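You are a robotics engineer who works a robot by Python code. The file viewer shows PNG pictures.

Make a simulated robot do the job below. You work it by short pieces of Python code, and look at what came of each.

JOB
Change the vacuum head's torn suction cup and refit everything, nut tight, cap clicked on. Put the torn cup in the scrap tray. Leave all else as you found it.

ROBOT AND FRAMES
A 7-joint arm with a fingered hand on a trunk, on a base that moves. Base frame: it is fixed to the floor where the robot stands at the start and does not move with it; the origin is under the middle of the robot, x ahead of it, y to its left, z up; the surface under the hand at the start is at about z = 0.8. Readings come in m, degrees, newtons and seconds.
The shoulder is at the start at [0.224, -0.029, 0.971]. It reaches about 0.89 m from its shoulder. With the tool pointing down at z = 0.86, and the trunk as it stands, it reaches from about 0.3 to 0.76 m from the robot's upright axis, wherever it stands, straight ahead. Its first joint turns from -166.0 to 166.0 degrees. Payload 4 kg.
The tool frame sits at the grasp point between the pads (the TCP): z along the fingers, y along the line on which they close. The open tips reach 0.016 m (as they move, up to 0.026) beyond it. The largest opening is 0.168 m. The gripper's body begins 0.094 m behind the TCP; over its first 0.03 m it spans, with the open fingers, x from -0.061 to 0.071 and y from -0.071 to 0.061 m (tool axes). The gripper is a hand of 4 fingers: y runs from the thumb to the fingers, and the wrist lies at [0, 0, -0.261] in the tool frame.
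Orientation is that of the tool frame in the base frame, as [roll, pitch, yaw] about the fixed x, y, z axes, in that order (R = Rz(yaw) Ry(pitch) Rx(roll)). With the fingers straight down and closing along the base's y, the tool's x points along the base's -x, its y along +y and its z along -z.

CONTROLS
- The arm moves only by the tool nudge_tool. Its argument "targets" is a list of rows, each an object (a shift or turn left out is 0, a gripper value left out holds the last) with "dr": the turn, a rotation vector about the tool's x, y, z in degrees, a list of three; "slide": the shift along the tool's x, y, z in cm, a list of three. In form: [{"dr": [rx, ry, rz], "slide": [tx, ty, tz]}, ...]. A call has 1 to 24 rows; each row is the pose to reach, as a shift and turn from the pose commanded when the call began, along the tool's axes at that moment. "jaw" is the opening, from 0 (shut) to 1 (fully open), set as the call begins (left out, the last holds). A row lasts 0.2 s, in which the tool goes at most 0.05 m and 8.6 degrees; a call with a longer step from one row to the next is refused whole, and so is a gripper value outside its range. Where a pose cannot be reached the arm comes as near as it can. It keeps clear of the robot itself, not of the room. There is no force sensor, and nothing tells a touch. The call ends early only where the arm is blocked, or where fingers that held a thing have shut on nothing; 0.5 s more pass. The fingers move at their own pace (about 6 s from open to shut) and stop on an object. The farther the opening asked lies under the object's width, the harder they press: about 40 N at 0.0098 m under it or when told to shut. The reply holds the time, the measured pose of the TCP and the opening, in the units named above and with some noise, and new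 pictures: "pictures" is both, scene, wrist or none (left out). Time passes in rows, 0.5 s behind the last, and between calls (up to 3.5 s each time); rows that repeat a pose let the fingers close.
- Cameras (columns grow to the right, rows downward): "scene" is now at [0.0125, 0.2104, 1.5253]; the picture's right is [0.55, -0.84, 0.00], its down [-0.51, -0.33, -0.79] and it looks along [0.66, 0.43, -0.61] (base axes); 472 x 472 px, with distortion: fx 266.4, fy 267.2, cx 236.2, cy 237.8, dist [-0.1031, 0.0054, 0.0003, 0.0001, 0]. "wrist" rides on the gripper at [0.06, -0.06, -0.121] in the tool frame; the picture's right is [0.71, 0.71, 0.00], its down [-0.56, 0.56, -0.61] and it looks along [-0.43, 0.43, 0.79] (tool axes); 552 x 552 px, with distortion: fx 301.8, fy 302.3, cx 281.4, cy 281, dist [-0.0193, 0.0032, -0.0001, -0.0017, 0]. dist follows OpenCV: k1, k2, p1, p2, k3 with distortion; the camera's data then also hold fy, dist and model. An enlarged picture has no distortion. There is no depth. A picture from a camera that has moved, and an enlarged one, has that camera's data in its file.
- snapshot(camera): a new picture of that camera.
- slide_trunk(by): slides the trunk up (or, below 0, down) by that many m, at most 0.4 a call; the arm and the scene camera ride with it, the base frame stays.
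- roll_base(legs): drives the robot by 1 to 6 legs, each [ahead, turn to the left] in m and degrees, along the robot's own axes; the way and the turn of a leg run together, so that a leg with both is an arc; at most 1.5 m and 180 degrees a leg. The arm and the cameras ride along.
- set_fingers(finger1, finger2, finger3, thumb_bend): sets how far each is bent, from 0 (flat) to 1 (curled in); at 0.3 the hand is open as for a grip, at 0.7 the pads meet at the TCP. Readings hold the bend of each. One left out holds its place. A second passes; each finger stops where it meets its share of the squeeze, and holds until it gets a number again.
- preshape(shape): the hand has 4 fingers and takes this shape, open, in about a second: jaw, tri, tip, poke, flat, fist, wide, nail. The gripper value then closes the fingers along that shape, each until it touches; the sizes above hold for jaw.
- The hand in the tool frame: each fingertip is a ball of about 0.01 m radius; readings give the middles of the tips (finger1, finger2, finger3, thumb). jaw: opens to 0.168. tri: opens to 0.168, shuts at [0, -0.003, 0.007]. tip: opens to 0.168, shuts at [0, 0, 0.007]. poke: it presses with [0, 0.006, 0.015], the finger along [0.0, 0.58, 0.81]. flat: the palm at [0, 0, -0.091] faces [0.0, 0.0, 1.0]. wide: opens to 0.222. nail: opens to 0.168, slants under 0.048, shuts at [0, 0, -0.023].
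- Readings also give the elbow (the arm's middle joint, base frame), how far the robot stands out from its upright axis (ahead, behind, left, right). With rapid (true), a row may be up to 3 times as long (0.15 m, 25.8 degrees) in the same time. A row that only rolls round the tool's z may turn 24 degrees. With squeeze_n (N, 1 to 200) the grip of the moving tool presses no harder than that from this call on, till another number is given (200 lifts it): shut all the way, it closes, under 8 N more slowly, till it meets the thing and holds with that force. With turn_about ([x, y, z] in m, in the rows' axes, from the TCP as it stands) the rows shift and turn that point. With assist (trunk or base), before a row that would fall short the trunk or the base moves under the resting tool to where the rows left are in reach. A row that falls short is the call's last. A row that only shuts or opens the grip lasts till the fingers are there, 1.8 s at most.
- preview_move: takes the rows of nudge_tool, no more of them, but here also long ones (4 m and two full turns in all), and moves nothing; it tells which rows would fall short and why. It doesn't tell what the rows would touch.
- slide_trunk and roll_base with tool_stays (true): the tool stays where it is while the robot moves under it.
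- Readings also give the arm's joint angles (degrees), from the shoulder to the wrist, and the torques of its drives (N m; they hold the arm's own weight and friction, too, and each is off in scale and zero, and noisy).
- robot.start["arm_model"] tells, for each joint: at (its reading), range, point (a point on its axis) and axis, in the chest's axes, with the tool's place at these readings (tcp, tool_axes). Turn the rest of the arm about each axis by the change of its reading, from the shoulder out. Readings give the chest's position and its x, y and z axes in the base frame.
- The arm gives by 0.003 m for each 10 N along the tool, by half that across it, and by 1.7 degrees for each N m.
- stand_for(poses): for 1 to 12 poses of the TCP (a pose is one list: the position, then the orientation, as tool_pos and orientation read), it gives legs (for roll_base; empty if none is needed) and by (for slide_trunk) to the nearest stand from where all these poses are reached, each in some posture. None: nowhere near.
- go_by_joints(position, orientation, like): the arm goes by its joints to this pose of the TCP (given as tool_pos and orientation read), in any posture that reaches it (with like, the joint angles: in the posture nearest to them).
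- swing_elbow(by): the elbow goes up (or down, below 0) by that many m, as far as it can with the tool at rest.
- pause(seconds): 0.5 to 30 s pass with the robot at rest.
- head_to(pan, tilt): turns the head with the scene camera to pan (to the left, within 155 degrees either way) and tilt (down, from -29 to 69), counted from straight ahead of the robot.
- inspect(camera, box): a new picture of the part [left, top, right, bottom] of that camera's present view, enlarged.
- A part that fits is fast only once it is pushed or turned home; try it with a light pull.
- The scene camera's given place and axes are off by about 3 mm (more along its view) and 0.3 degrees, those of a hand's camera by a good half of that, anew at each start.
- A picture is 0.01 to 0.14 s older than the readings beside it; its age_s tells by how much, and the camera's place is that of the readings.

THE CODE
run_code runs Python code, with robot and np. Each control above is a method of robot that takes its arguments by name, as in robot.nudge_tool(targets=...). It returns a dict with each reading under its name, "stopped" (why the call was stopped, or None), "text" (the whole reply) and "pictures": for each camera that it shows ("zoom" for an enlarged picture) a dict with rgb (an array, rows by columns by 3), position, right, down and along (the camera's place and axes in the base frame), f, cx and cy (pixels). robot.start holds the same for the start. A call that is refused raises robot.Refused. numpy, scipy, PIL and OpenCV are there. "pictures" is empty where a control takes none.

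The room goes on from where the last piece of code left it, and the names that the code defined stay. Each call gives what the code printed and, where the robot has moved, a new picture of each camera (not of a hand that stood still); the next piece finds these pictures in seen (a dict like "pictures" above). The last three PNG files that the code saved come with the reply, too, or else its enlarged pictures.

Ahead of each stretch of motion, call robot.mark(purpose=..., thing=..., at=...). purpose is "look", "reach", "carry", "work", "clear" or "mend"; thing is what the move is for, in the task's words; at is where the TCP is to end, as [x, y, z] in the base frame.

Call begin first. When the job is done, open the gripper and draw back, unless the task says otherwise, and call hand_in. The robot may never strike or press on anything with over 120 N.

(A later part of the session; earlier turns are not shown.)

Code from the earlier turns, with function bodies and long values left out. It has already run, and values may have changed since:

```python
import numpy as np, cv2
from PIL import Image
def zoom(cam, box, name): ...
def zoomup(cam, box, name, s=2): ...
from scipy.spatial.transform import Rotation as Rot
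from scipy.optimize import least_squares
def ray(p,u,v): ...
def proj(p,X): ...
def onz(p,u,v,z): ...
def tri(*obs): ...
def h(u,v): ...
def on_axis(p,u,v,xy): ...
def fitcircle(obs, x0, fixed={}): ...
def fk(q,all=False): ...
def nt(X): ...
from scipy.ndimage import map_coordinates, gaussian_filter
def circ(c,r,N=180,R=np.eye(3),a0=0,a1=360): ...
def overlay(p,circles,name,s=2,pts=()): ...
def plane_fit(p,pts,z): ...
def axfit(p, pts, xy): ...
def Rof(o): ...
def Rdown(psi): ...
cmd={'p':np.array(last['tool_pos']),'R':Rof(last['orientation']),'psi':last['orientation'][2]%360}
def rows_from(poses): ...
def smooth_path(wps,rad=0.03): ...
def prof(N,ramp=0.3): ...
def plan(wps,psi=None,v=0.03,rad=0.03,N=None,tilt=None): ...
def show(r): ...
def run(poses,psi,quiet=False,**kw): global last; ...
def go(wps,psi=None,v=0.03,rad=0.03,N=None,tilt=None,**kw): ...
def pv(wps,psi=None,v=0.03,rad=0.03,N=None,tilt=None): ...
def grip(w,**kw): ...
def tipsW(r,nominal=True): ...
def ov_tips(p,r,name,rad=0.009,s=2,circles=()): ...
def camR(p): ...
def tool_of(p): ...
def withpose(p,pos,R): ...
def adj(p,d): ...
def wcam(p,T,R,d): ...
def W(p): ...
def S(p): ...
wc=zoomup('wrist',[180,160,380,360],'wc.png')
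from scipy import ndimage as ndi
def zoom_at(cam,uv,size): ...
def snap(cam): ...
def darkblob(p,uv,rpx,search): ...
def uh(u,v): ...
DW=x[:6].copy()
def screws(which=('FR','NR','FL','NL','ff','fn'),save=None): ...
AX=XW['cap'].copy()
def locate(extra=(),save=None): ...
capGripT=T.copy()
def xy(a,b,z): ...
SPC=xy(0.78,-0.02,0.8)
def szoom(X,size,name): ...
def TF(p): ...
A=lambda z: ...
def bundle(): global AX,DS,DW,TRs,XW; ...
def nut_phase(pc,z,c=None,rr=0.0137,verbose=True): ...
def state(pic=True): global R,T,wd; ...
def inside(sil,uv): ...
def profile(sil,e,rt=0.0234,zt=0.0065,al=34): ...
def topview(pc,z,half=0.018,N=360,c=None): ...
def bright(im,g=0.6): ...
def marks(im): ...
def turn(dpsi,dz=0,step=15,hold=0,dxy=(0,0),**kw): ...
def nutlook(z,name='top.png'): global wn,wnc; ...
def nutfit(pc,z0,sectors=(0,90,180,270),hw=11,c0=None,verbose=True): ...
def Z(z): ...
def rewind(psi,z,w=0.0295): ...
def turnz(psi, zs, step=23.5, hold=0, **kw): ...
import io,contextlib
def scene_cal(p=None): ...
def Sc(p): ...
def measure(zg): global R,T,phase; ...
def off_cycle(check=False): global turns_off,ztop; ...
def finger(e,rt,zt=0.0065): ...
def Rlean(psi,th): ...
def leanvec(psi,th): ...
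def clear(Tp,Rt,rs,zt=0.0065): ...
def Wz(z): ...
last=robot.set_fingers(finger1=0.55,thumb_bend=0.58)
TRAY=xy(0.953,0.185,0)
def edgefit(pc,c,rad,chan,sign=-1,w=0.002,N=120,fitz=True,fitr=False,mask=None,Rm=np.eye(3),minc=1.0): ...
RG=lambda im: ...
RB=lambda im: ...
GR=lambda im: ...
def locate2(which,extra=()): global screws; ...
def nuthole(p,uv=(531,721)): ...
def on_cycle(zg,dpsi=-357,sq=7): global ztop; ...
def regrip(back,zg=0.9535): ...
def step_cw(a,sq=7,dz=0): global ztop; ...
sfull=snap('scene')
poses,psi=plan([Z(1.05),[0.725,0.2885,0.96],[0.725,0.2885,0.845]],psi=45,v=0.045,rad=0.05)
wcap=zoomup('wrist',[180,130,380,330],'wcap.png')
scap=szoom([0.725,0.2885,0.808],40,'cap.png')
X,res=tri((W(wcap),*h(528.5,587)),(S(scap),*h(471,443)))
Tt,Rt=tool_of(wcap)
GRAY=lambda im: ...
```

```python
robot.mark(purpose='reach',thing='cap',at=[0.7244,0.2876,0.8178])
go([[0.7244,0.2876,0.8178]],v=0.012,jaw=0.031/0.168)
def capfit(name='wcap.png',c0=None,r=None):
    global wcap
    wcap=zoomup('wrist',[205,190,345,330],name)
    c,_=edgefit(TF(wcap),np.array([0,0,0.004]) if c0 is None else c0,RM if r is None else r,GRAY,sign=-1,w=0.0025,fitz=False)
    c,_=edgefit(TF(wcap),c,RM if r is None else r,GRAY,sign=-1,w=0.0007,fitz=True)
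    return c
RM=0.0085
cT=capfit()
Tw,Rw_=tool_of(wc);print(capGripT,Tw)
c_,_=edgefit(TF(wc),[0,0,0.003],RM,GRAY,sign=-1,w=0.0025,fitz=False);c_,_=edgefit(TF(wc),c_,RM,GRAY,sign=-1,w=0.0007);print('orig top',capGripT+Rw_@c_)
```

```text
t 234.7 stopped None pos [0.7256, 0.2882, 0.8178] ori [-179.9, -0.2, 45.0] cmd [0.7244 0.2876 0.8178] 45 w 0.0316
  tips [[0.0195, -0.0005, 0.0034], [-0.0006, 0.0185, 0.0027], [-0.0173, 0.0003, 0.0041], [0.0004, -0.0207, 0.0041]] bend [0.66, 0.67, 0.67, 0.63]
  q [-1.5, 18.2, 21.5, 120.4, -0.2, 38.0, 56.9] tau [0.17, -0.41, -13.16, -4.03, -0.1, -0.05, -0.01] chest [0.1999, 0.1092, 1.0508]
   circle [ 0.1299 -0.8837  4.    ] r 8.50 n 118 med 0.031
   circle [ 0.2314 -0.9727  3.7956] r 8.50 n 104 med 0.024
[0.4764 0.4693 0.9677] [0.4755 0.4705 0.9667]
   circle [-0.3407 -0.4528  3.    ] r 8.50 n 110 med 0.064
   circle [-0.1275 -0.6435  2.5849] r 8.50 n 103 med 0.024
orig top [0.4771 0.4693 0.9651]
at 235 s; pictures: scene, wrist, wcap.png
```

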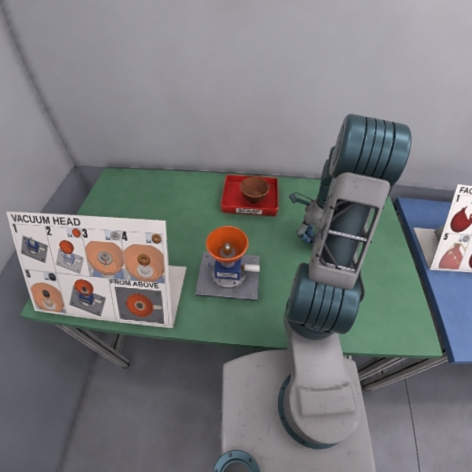

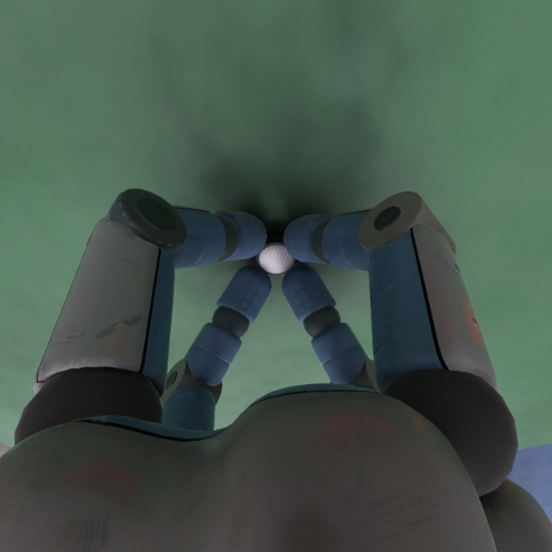

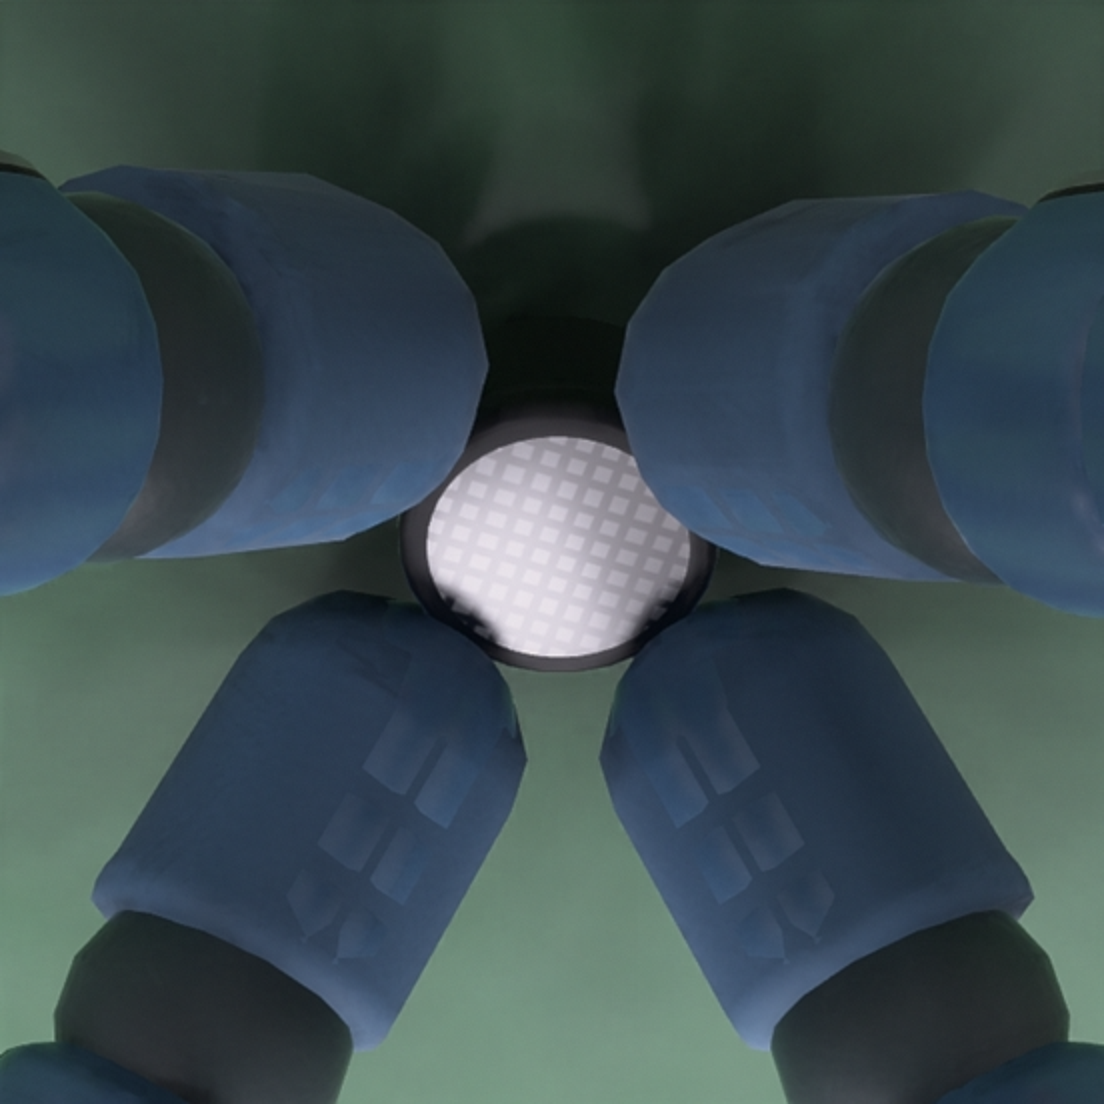

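```python
scap=szoom([0.725,0.2885,0.808],40,'cap.png')
print(last['text'])
```

```text
clock: 234.7
tool_pos: [0.7256, 0.2882, 0.8178]
orientation: [-179.9, -0.2, 45.0]
width: 0.0316
shape: jaw
bend: [0.66, 0.67, 0.67, 0.63]
fingertips: [[0.0195, -0.0005, 0.0034], [-0.0006, 0.0185, 0.0027], [-0.0173, 0.0003, 0.0041], [0.0004, -0.0207, 0.0041]]
joint angles: [-1.5, 18.2, 21.5, 120.4, -0.2, 38.0, 56.9]
joint torques: [0.17, -0.41, -13.16, -4.03, -0.1, -0.05, -0.01]
elbow: [0.5238, 0.2486, 1.2795]
joints allow a turn about the tool's z of: [120.0, -250.0]
trunk travel left (down, up): [-0.535, 0.055]
robot x, y, heading: [0.1979, 0.1096, 28.5]
stands out: [0.619, 0.26, 0.267, 0.267]
chest position: [0.1999, 0.1092, 1.0508]
chest axes: [[0.8792, 0.4764, 0.0], [-0.4764, 0.8792, 0.0], [-0.0001, 0.0, 1.0]]
head pan, tilt: [0.0, 52.0]
at 235 s; pictures: cap.png
```

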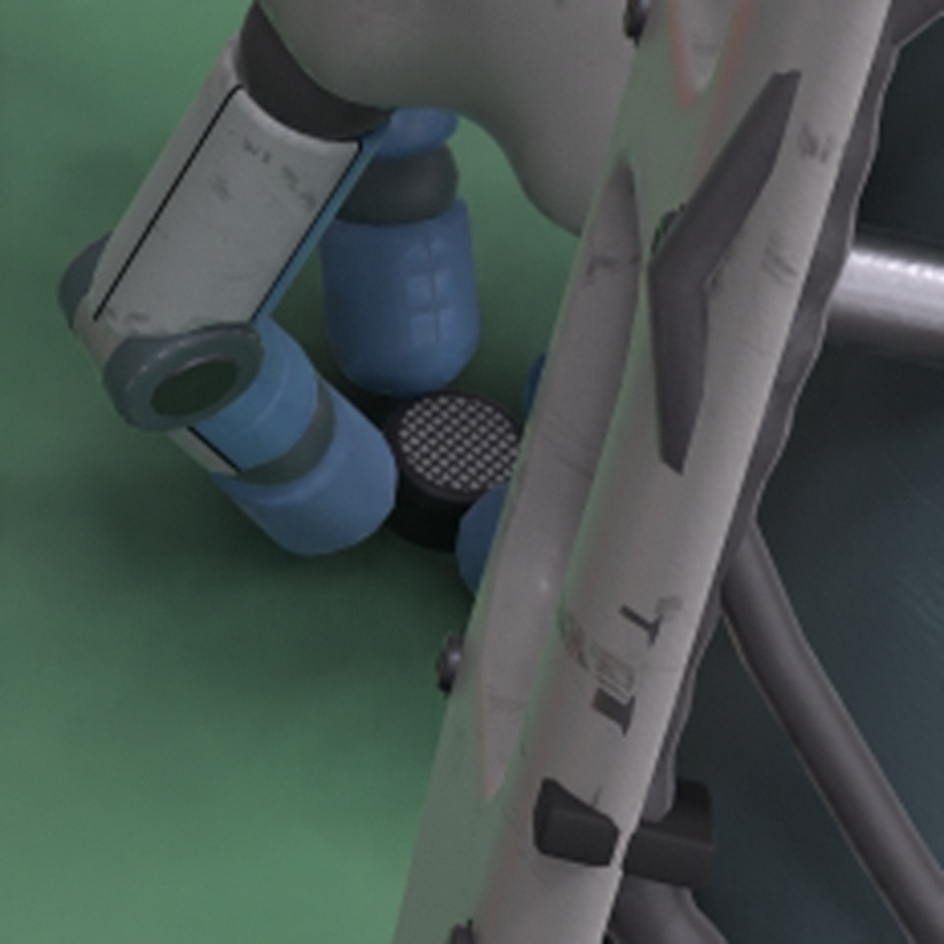

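```python
robot.mark(purpose='reach',thing='cap',at=[0.7244,0.2876,0.8145])
run([(Z(z),cmd['R']) for z in (0.816,0.8145)],cmd['psi'])
cT=capfit(c0=np.array([0.0002,-0.001,0.002]))
if cT[2]<0.0027:
    grip(0,squeeze_n=20)
    cT=capfit(c0=cT)
scap=szoom([0.725,0.2885,0.808],40,'cap.png')
```

```text
t 235.6 stopped None pos [0.7254, 0.288, 0.8176] ori [-180.0, -0.2, 45.0] cmd [0.7244 0.2876 0.8145] 45 w 0.0306
  tips [[0.0247, 0.0, 0.0074], [0.0004, 0.025, 0.0072], [-0.0261, -0.0001, 0.0068], [-0.0005, -0.0253, 0.0073]] bend [0.62, 0.62, 0.62, 0.63]
  q [-1.5, 18.2, 21.6, 120.4, -0.1, 37.9, 56.9] tau [0.06, -0.25, -10.15, -2.69, -0.01, -0.41, -0.02] chest [0.1995, 0.1091, 1.051]
   circle [ 1.3561 -1.7214  2.    ] r 8.50 n 120 med 0.134
   circle [ 0.3717 -0.7977  4.0238] r 8.50 n 120 med 0.011
at 236 s; pictures: scene, wrist, wcap.png, cap.png
```

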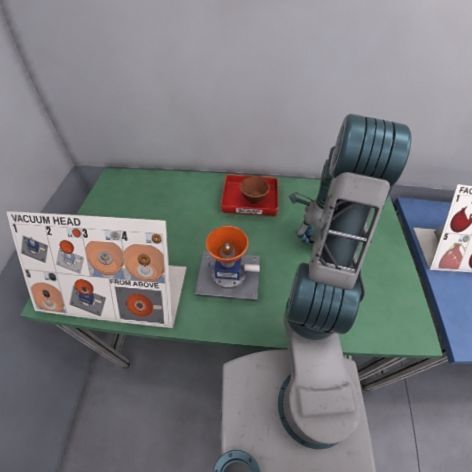

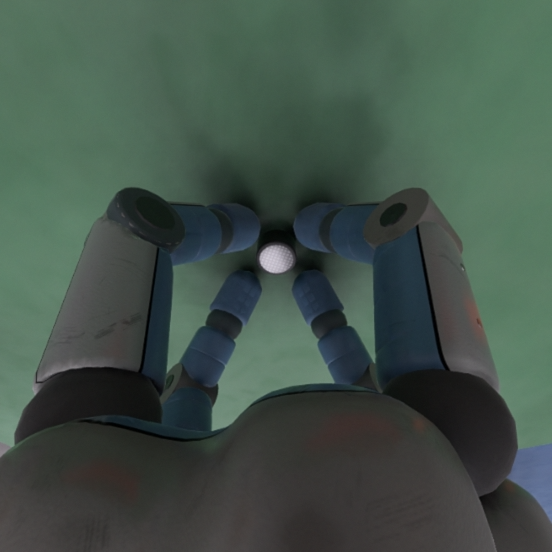

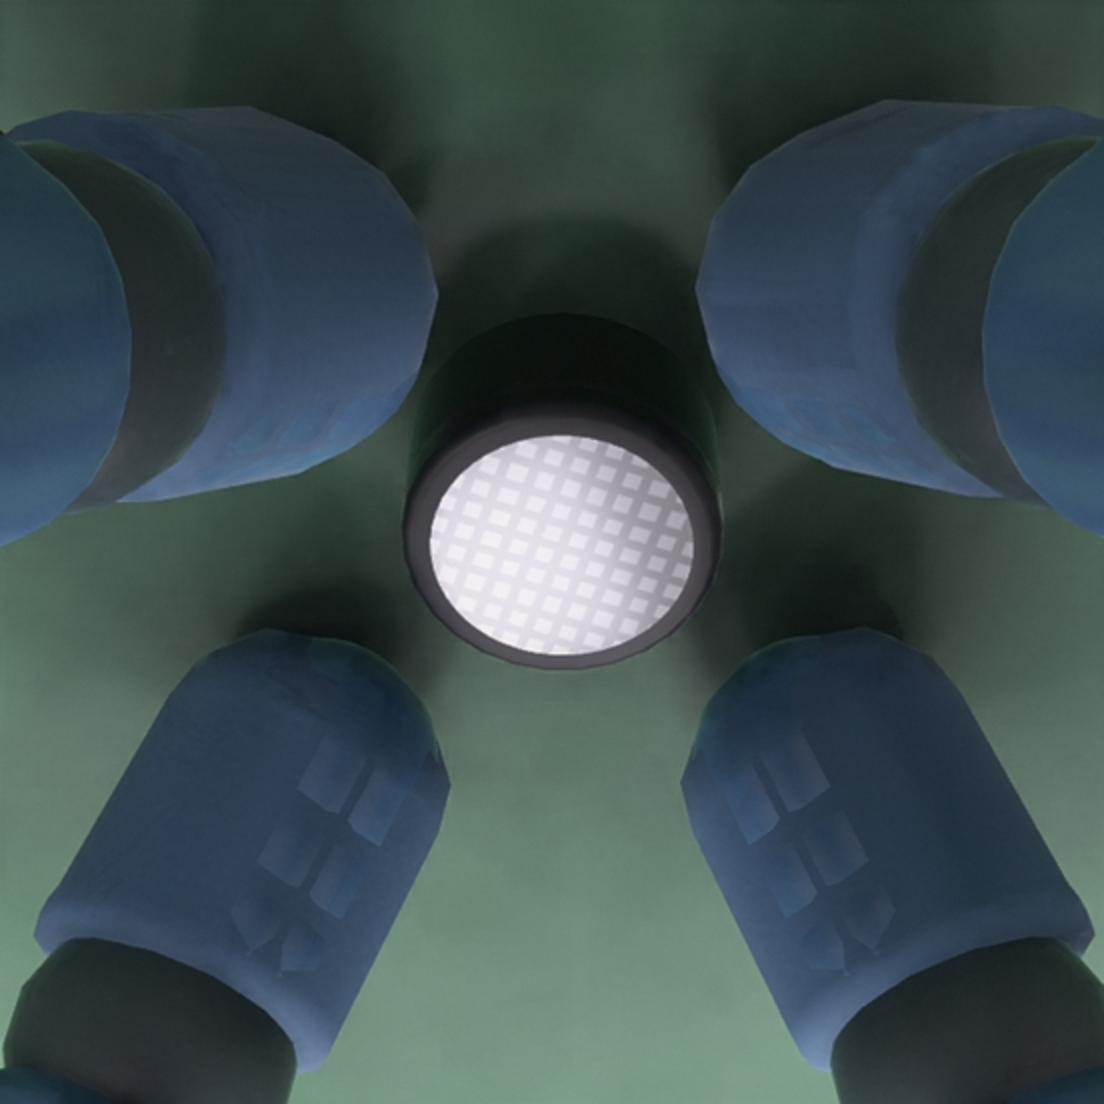

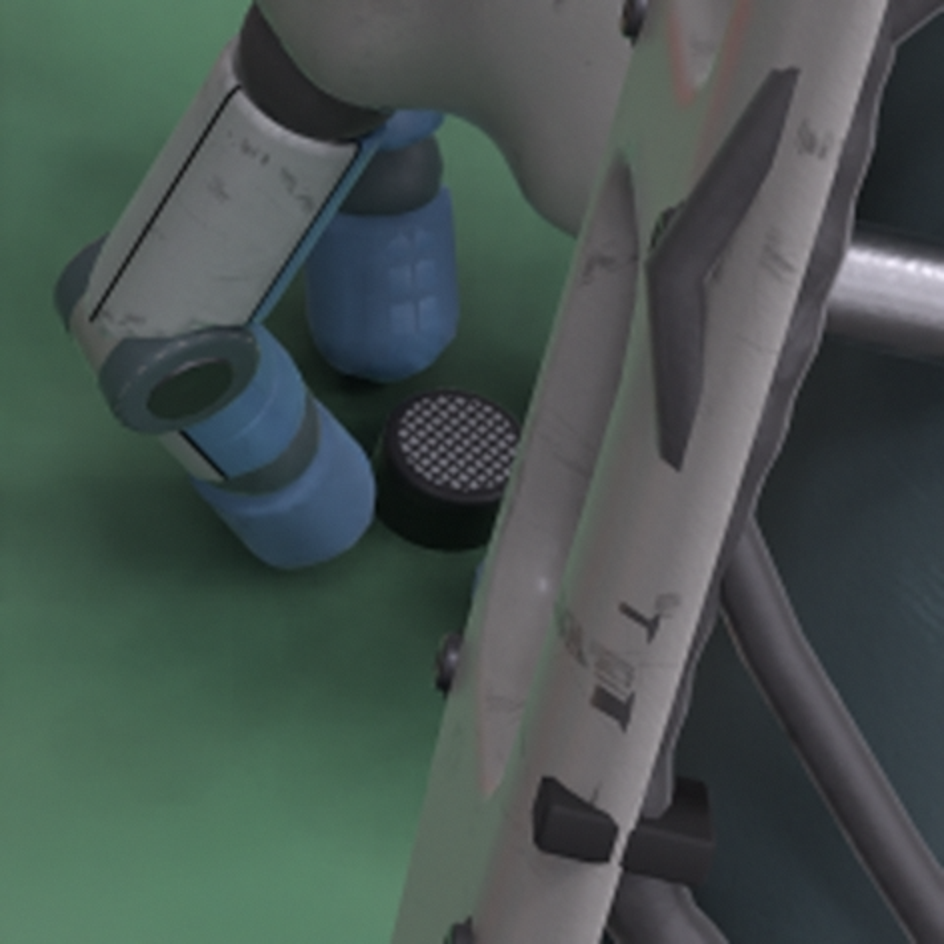

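```python
robot.mark(purpose='reach',thing='cap',at=[0.7244,0.2876,0.8168])
run([(Z(0.8168),cmd['R'])]*4,cmd['psi'],jaw=0,squeeze_n=20)
cT=capfit(c0=np.array([0.0,0.0,0.0035]))
scap=szoom([0.725,0.2885,0.808],40,'cap.png')
```

```text
t 236.9 stopped None pos [0.7257, 0.2879, 0.8174] ori [-180.0, -0.2, 45.0] cmd [0.7244 0.2876 0.8168] 45 w 0.0166
  tips [[0.0165, 0.0004, 0.0065], [0.0005, 0.0158, 0.0064], [-0.017, 0.0, 0.0066], [0.0004, -0.0158, 0.0058]] bend [0.67, 0.66, 0.66, 0.66]
  q [-1.5, 18.2, 21.5, 120.5, -0.2, 37.9, 56.9] tau [-0.3, -0.56, -11.7, -3.84, -0.07, 0.01, 0.01] chest [0.1998, 0.1092, 1.0508]
   circle [-0.9331  0.7219  3.5   ] r 8.50 n 98 med 0.276
   circle [-1.8506  1.5522  5.1583] r 8.50 n 70 med 0.077
at 237 s; pictures: scene, wrist, wcap.png, cap.png
```

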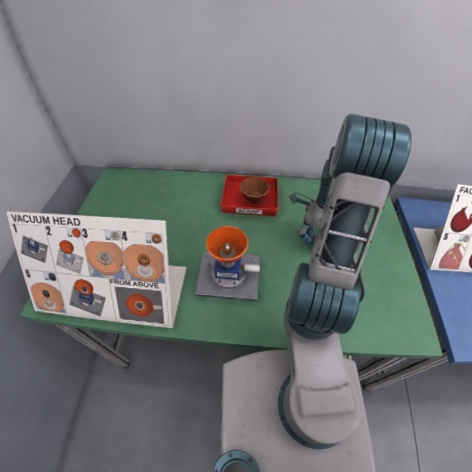

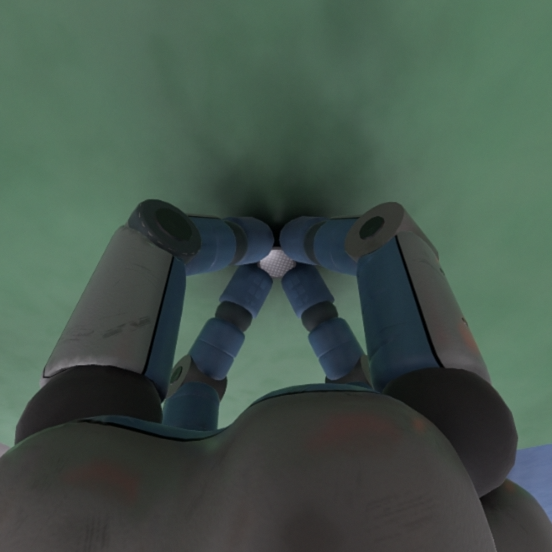

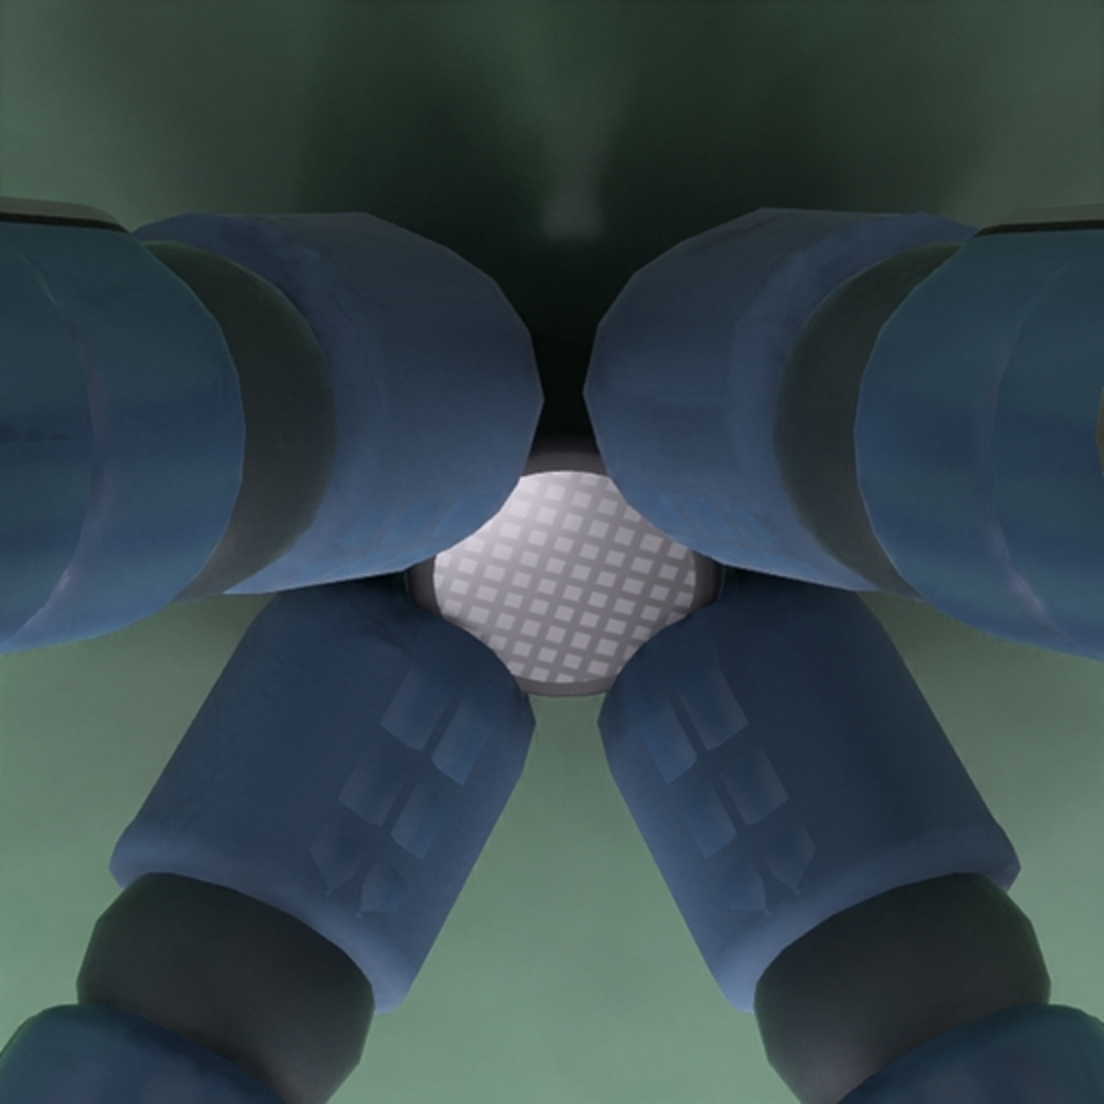

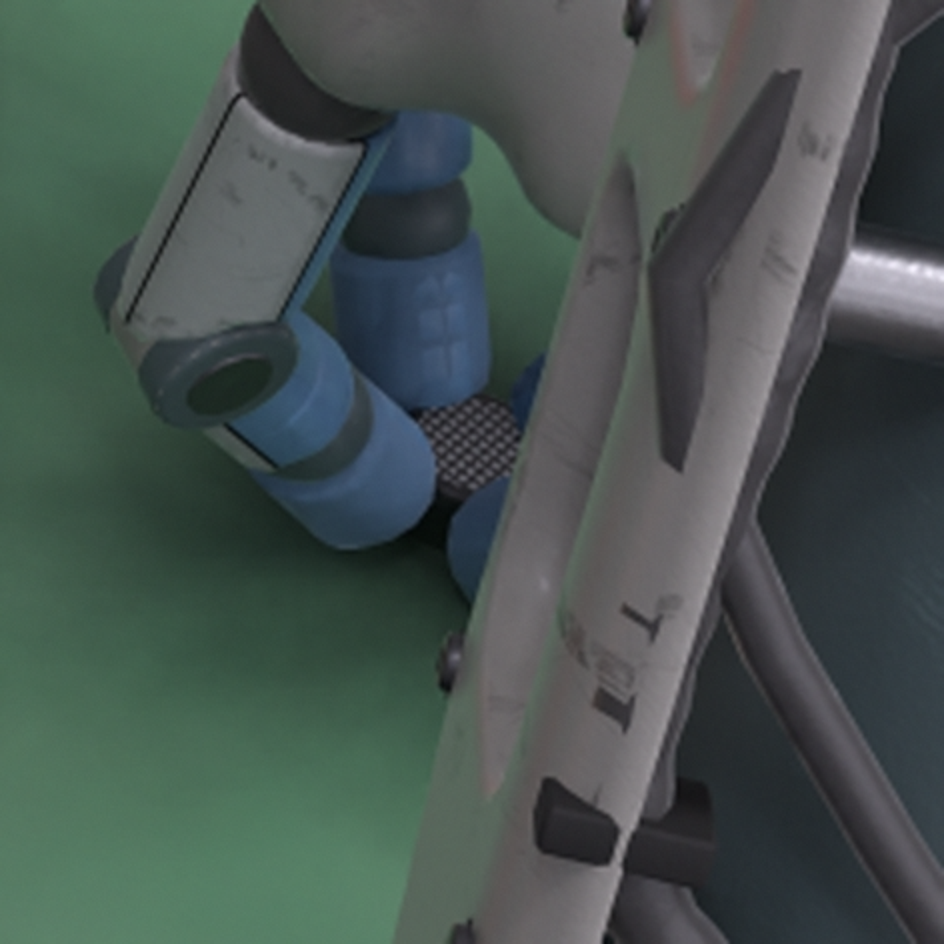

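```python
wcap_tab=wcap
OFF=np.array([0.0003,-0.0015,0.0006])
robot.mark(purpose='carry',thing='cap',at=[0.4765,0.470,0.968])
x,y=cmd['p'][:2]
go([[x,y,0.96],A(1.045)+OFF,A(0.985)+OFF],psi=76.6,v=0.04,rad=0.045)
T,R=locate()
wcap=zoomup('wrist',[225,210,325,310],'wcap.png')
scap=szoom(A(0.97),40,'cap.png')
```

```text
t 241.0 stopped None pos [0.4777, 0.4688, 0.9851] ori [-179.9, 0.4, 76.5] cmd [0.4768 0.4685 0.9856] 76.6 w 0.0162
  tips [[0.0165, 0.0004, 0.0065], [0.0005, 0.0158, 0.0064], [-0.017, 0.0, 0.0066], [0.0004, -0.0158, 0.0058]] bend [0.67, 0.66, 0.66, 0.66]
  q [-30.5, 4.7, -17.3, 127.7, 0.3, 69.9, 67.5] tau [-0.12, 0.05, -4.67, -5.79, -0.11, -0.04, 0.07] chest [0.1999, 0.1093, 1.0505]
located by ['FL', 'NL'] T-AX mm [-0.0103  0.8115 24.3411] T-cmd [-0.3103  2.3115 -0.822 ] T-read [-1.1977  2.0467 -0.322 ] tiltz [-0.0083 -0.3376] res [-0.1 -0.1  0.   0.1]
at 241 s; pictures: scene, wrist, wcap.png, cap.png
```

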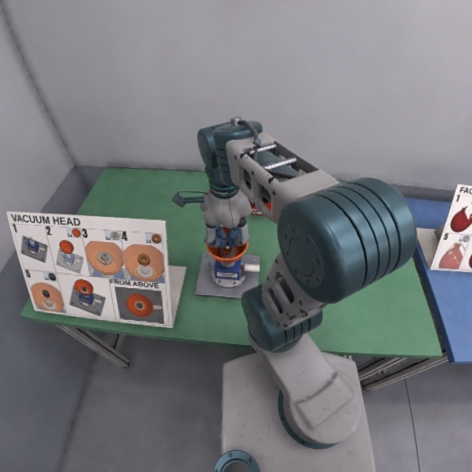

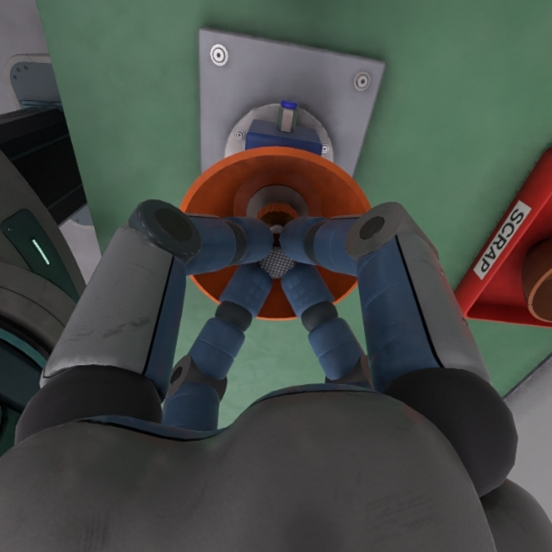

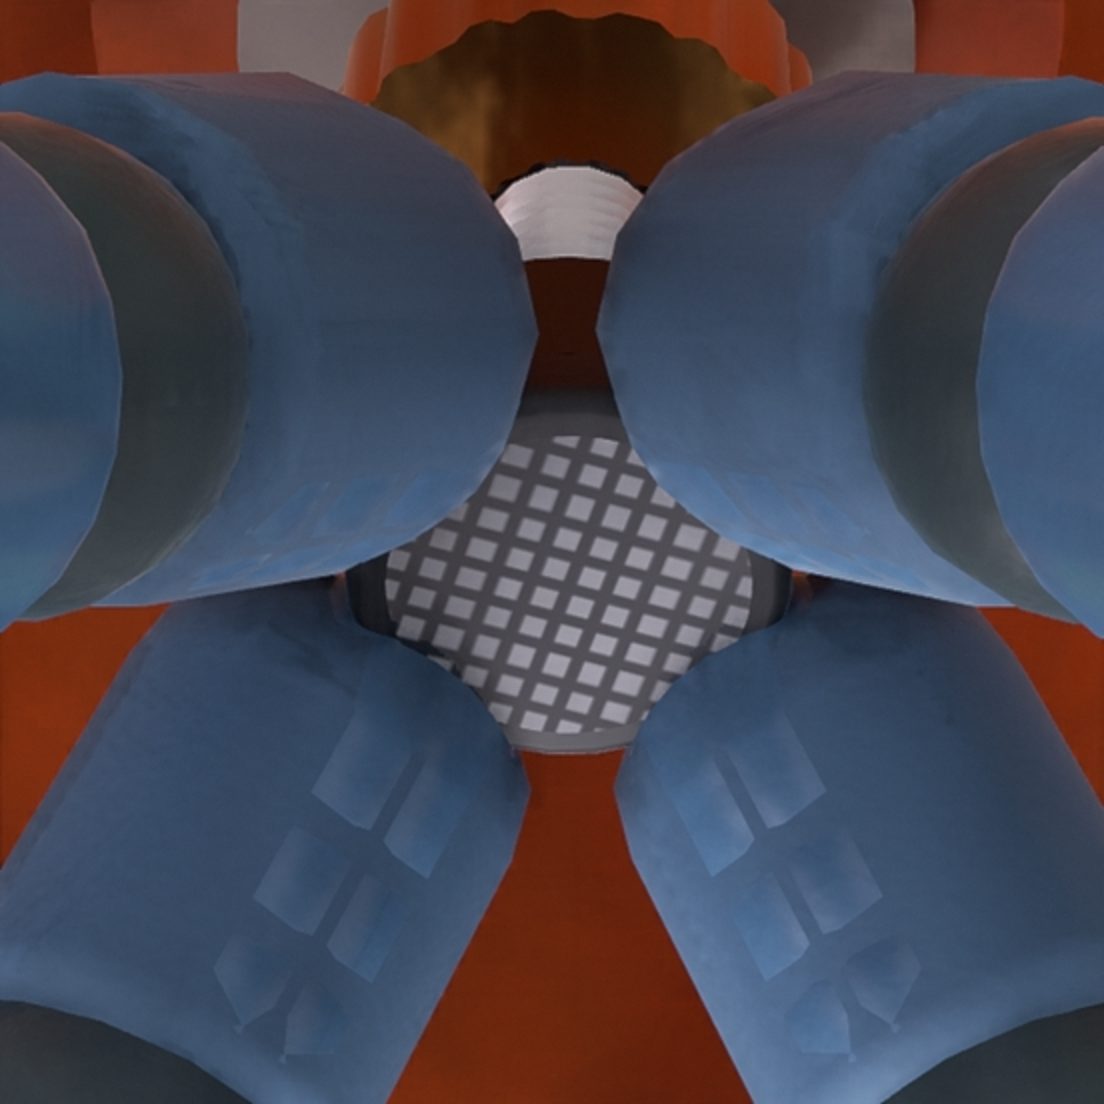

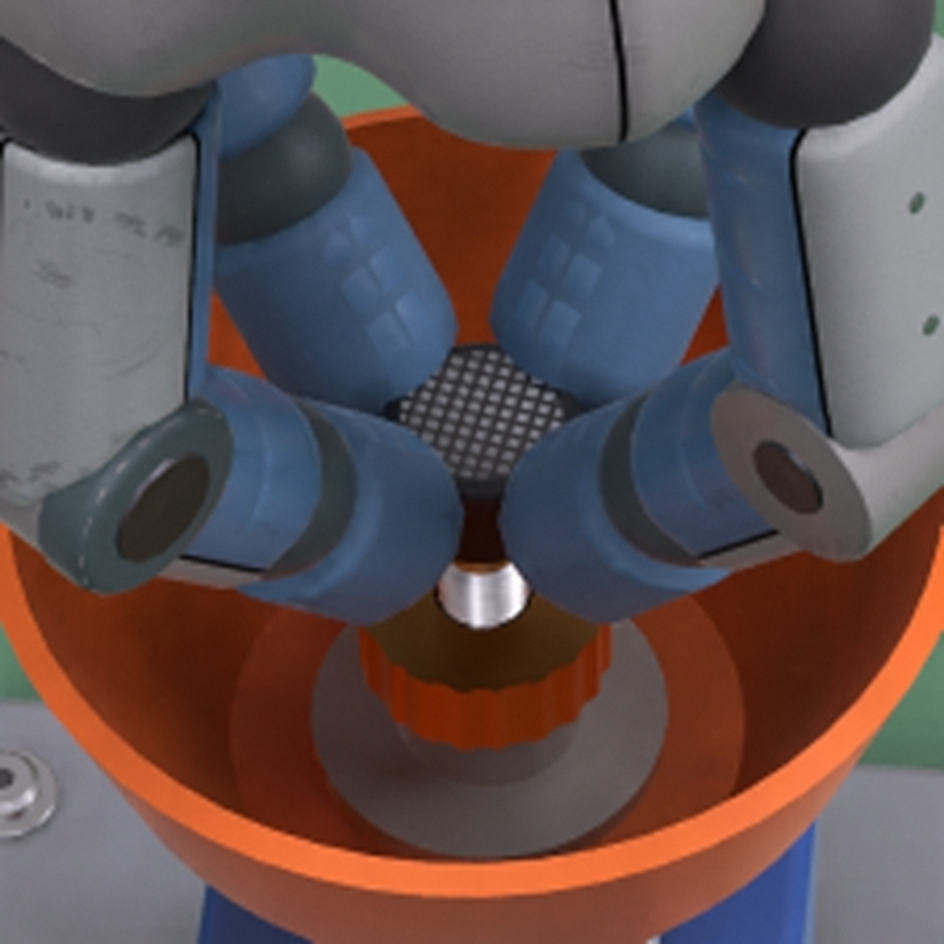

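```python
def gridpts(pc,c0,rmax=0.0068):
    im=gaussian_filter(pc['rgb'].astype(float).mean(2),0.6)
    uv0=proj(pc,c0)[0];sc_=np.linalg.norm(proj(pc,c0+pc['right']*0.001)[0]-uv0)
    hp=im-gaussian_filter(im,sc_*0.9)
    lab,nl=ndi.label(hp>1.5);pts=[]
    for i_ in range(1,nl+1):
        m=lab==i_;ar=m.sum()/sc_**2
        if not 0.6<ar<2.0: continue
        v,u=ndi.center_of_mass(np.minimum(hp,8)*m);P=onz(pc,u,v,c0[2])
        if np.linalg.norm(P-c0)<rmax: pts.append((u,v,ar))
    pts=np.array(pts);return pts[abs(pts[:,2]/np.median(pts[:,2])-1)<0.22,:2]
def gridfit(pc,c0,pitch=None,rmax=0.0068,flat=False):
    c0=np.array(c0,float);uv=gridpts(pc,c0,rmax);P=np.array([onz(pc,u,v,c0[2]) for u,v in uv])[:,:2]
    D=(P[:,None]-P[None]).reshape(-1,2);L=np.linalg.norm(D,axis=1);m=(L>0.0012)&(L<0.0022)
    p0=np.median(L[m]);a0=np.angle(np.exp(4j*np.arctan2(D[m,1],D[m,0])).sum())/4
    k=np.linalg.norm(P-c0[:2],axis=1).argmin();Rz=Rot.from_euler('z',a0).as_matrix()[:2,:2]
    ij=np.round((P-P[k])@Rz/p0)
    def model(x):
        Rm=Rot.from_rotvec([x[3],x[4],0]).as_matrix()@Rot.from_euler('z',x[5]).as_matrix()
        return Rm,x[:3]+np.c_[ij*x[6],0*ij[:,0]]@Rm.T
    def f(x):
        return np.r_[(proj(pc,model(x)[1])-uv).ravel(),(x[2]-c0[2])*1e6 if pitch is None else (x[6]-pitch)*1e8,x[3:5]*(1e4 if flat else 0)]
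    s=least_squares(f,[*P[k],c0[2],0,0,a0,p0 if pitch is None else pitch],x_scale=[1e-3]*3+[0.02]*3+[1e-5],loss='soft_l1',f_scale=0.3)
    Rm=model(s.x)[0];print('   grid n',len(uv),'origin',s.x[:3]*1e3,'axis tilt deg',np.degrees(Rm[:2,2]),'yaw %.1f pitch %.4f rms %.2f'%(np.degrees(s.x[5]),s.x[6]*1e3,s.fun.std()))
    return s.x,Rm
print('reference (seated at the start)');xg,Rg=gridfit(TF(wc),c_);PITCH=xg[6];print('   centre in grid units',(Rg.T@(c_-xg[:3]))/PITCH)
print('now');x1,R1=gridfit(TF(wcap),[-0.0008,0.0006,0.004],pitch=PITCH,rmax=0.006)
print('on table');x2,R2=gridfit(TF(wcap_tab),[-0.0008,0.0006,0.004],pitch=PITCH,rmax=0.006)
# edge points of the mesh disc and the cap's lower edge, by eye
E=[(575,436),(386,585),(751,590),(572,733)]
pc=TF(wcap)
for zt in (0.0035,0.004,0.0045):
    Q=np.array([onz(pc,*h(u,v),zt) for u,v in E])*1e3;print(zt,Q[:,:2].round(2).tolist(),'len',np.linalg.norm(Q[0]-Q[3]),np.linalg.norm(Q[1]-Q[2]))
Xs=onz(Sc(scap),*h(481,416),T[2]-0.004);print('scene: top centre - AX',(Xs-AX)*1e3)
print(tri((wcam(wcap,T,R,DW),*h(568.5,589)),(Sc(scap),*h(481,416))))
```

```text
reference (seated at the start)
   grid n 45 origin [-1.26   -0.8004  2.5849] axis tilt deg [-0.0612 -0.1095] yaw -36.8 pitch 1.7773 rms 0.20
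   centre in grid units [ 0.4578  0.452  -0.0008]
now
   grid n 35 origin [-0.9124 -0.1981  4.2379] axis tilt deg [ 0.1958 -1.728 ] yaw -26.4 pitch 1.7773 rms 0.27
on table
   grid n 28 origin [-1.0099 -0.0458  4.3485] axis tilt deg [ 0.3167 -1.9616] yaw -26.4 pitch 1.7773 rms 0.17
0.0035 [[5.19, -4.91], [-6.78, -5.42], [5.0, 6.73], [-6.8, 6.7]] len 16.691463759018347 16.92178270276523
0.004 [[4.96, -4.7], [-7.05, -5.2], [4.78, 6.99], [-7.07, 6.96]] len 16.75708482486766 16.98830924789378
0.0045 [[4.74, -4.48], [-7.33, -4.99], [4.55, 7.25], [-7.35, 7.22]] len 16.82270589071695 17.054835793022328
scene: top centre - AX [ 0.7321 -0.3114 20.3411]
(array([0.4771, 0.4696, 0.9811]), [np.float64(3.696498380390041e-06), np.float64(3.6964983801949422e-06)])
at 241 s; pictures: 851_zoom.png, 853_zoom.png
```

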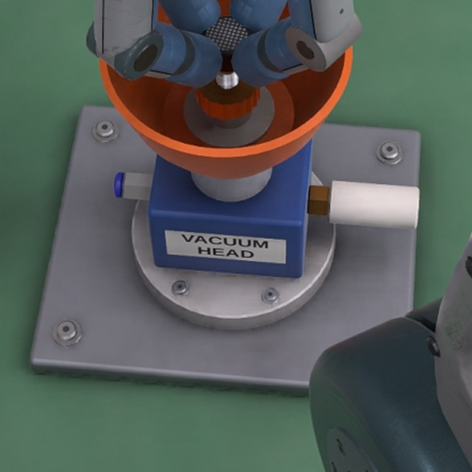

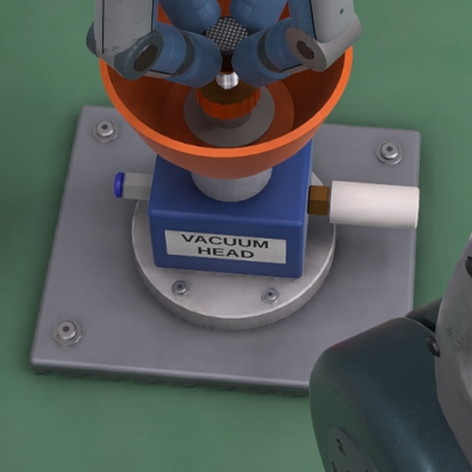

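```python
CAPG=R1.T@(np.array([-0.00128,0.00112,0.00424])-x1[:3]);print(CAPG/PITCH)
def capnow(c0=None,show_=True):
    global T,R,wcap,scap,capT
    with contextlib.redirect_stdout(io.StringIO()):
        T,R=locate()
    wcap=zoomup('wrist',[225,210,325,310],'wcap.png');scap=szoom(A(0.963),40,'cap.png')
    x,Rm=gridfit(TF(wcap),capT if c0 is None else c0,pitch=PITCH,rmax=0.006)
    c=x[:3]+Rm@CAPG;d=Rm.T@(np.r_[capT[:2],c[2]]-c);c=c+Rm@np.r_[np.round(d[:2]/PITCH)*PITCH,0];capT=c
    top=T+R@c;ax=R@Rm[:,2]
    sz=on_axis(Sc(scap),*proj(Sc(scap),top)[0],AX)
    print('cap in tool',c*1e3,'| top-AX',(top-AX)*1e3,'mouth-AX',(top+0.0122*ax-AX)*1e3,'tilt',np.degrees(ax[:2]),'| T-cmd',(T-cmd['p'])*1e3,'scene px',proj(Sc(scap),top)[0]*2+0.5)
    return top,ax
capT=np.array([-0.00128,0.00112,0.00424])
go([cmd['p']+[-0.0007,0.0005,-0.0068]],tilt=[-0.26,-1.66,0],v=0.004)
top,ax=capnow()
```

```text
[-0.5152  0.5717 -0.0219]
t 241.9 stopped None pos [0.4756, 0.4697, 0.978] ori [178.4, 0.2, 76.5] cmd [0.4761 0.469  0.9788] 76.6 w 0.0167
  tips [[0.0165, 0.0004, 0.0065], [-0.0006, 0.0169, 0.0056], [-0.0161, 0.0003, 0.0062], [0.0004, -0.0158, 0.0058]] bend [0.67, 0.67, 0.66, 0.66]
  q [-31.6, 3.6, -17.6, 129.5, 4.2, 67.7, 66.1] tau [-0.02, -0.76, -5.04, -5.7, 0.08, -0.11, -0.06] chest [0.1997, 0.1095, 1.0505]
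   grid n 33 origin [-1.7156  2.0458  4.2798] axis tilt deg [ 0.4358 -1.2765] yaw -26.5 pitch 1.7773 rms 0.25
cap in tool [-1.2851  0.981   4.2139] | top-AX [ 0.1244 -0.5603 12.9562] mouth-AX [ 0.236  -0.5566  0.7568] tilt [0.5244 0.0171] | T-cmd [-0.2504  1.9703 -1.2322] scene px [482.8158 416.1033]
at 242 s; pictures: scene, wrist, wcap.png, cap.png
```

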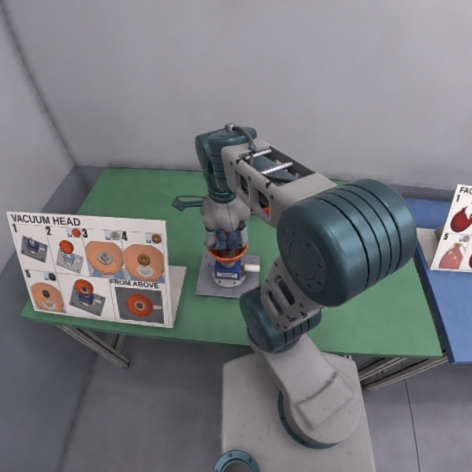

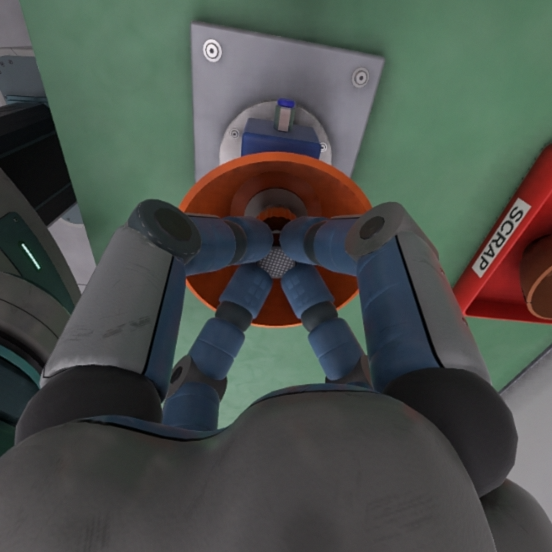

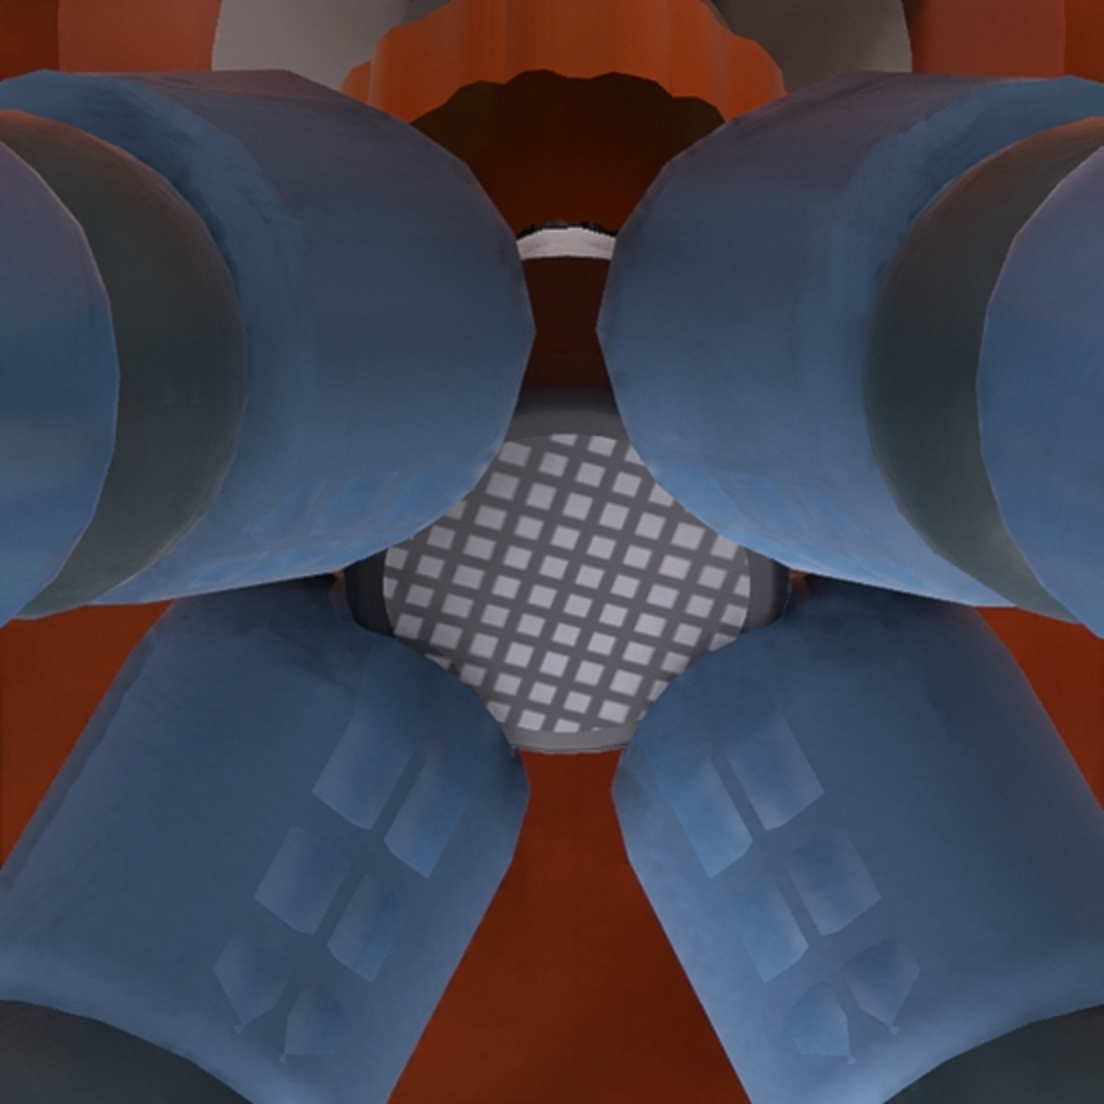

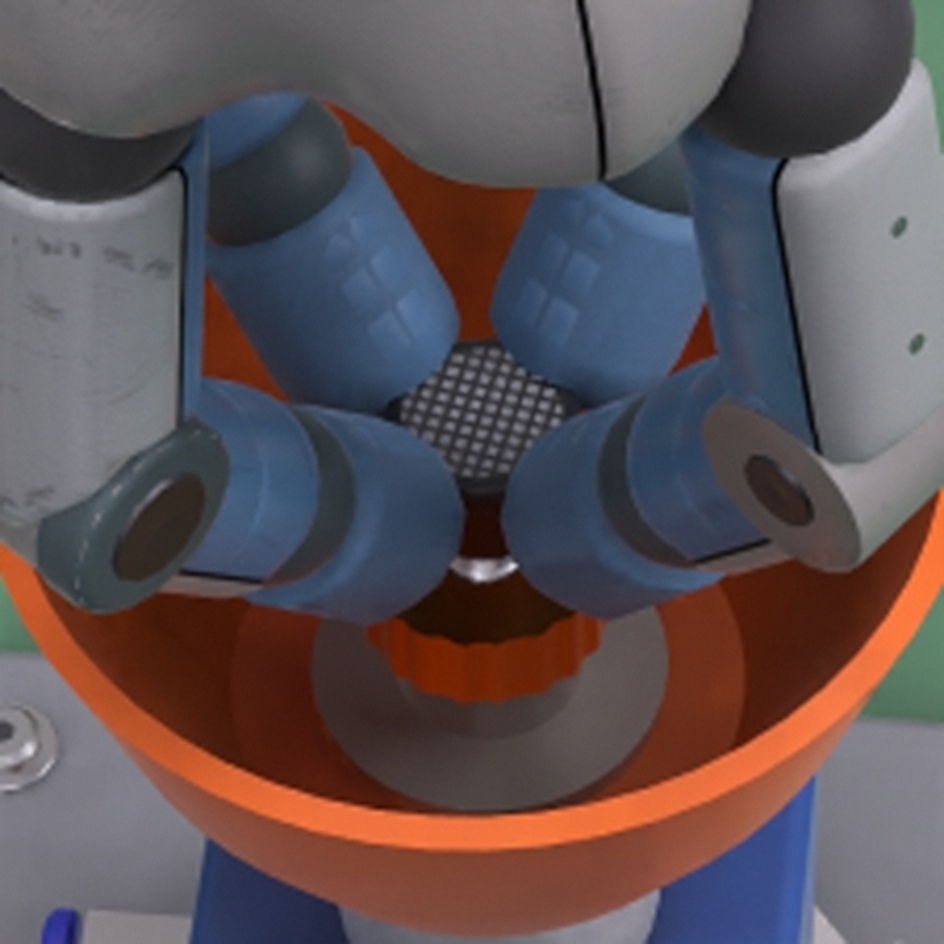

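```python
robot.mark(purpose='work',thing='cap',at=[0.4765,0.470,0.968])
p0=cmd['p']+[-0.00015,0.0004,0]
run([(p0+[0,0,-d],cmd['R']) for d in (0.0005,0.002,0.004,0.006,0.008,0.009)],cmd['psi'])
top,ax=capnow()
```

```text
t 243.4 stopped None pos [0.4772, 0.4709, 0.9701] ori [178.4, 0.2, 76.5] cmd [0.476  0.4694 0.9698] 76.6 w 0.0167
  tips [[0.0165, 0.0004, 0.0065], [-0.0006, 0.0169, 0.0056], [-0.0161, 0.0003, 0.0062], [0.0004, -0.0158, 0.0058]] bend [0.67, 0.67, 0.66, 0.66]
  q [-31.7, 3.7, -17.0, 130.7, 4.0, 65.9, 66.4] tau [0.52, -0.52, -5.29, -5.34, -0.05, -0.14, -0.03] chest [0.1999, 0.1093, 1.0505]
   grid n 32 origin [-1.7481  2.0405  4.2931] axis tilt deg [ 0.4564 -1.0909] yaw -26.5 pitch 1.7773 rms 0.24
cap in tool [-1.3174  0.9756  4.2305] | top-AX [ 0.0348 -0.3416  4.5718] mouth-AX [ 0.189  -0.3366 -7.6273] tilt [0.7241 0.0234] | T-cmd [-0.1797  1.8168 -0.5995] scene px [481.7247 462.0885]
at 243 s; pictures: scene, wrist, wcap.png, cap.png
```

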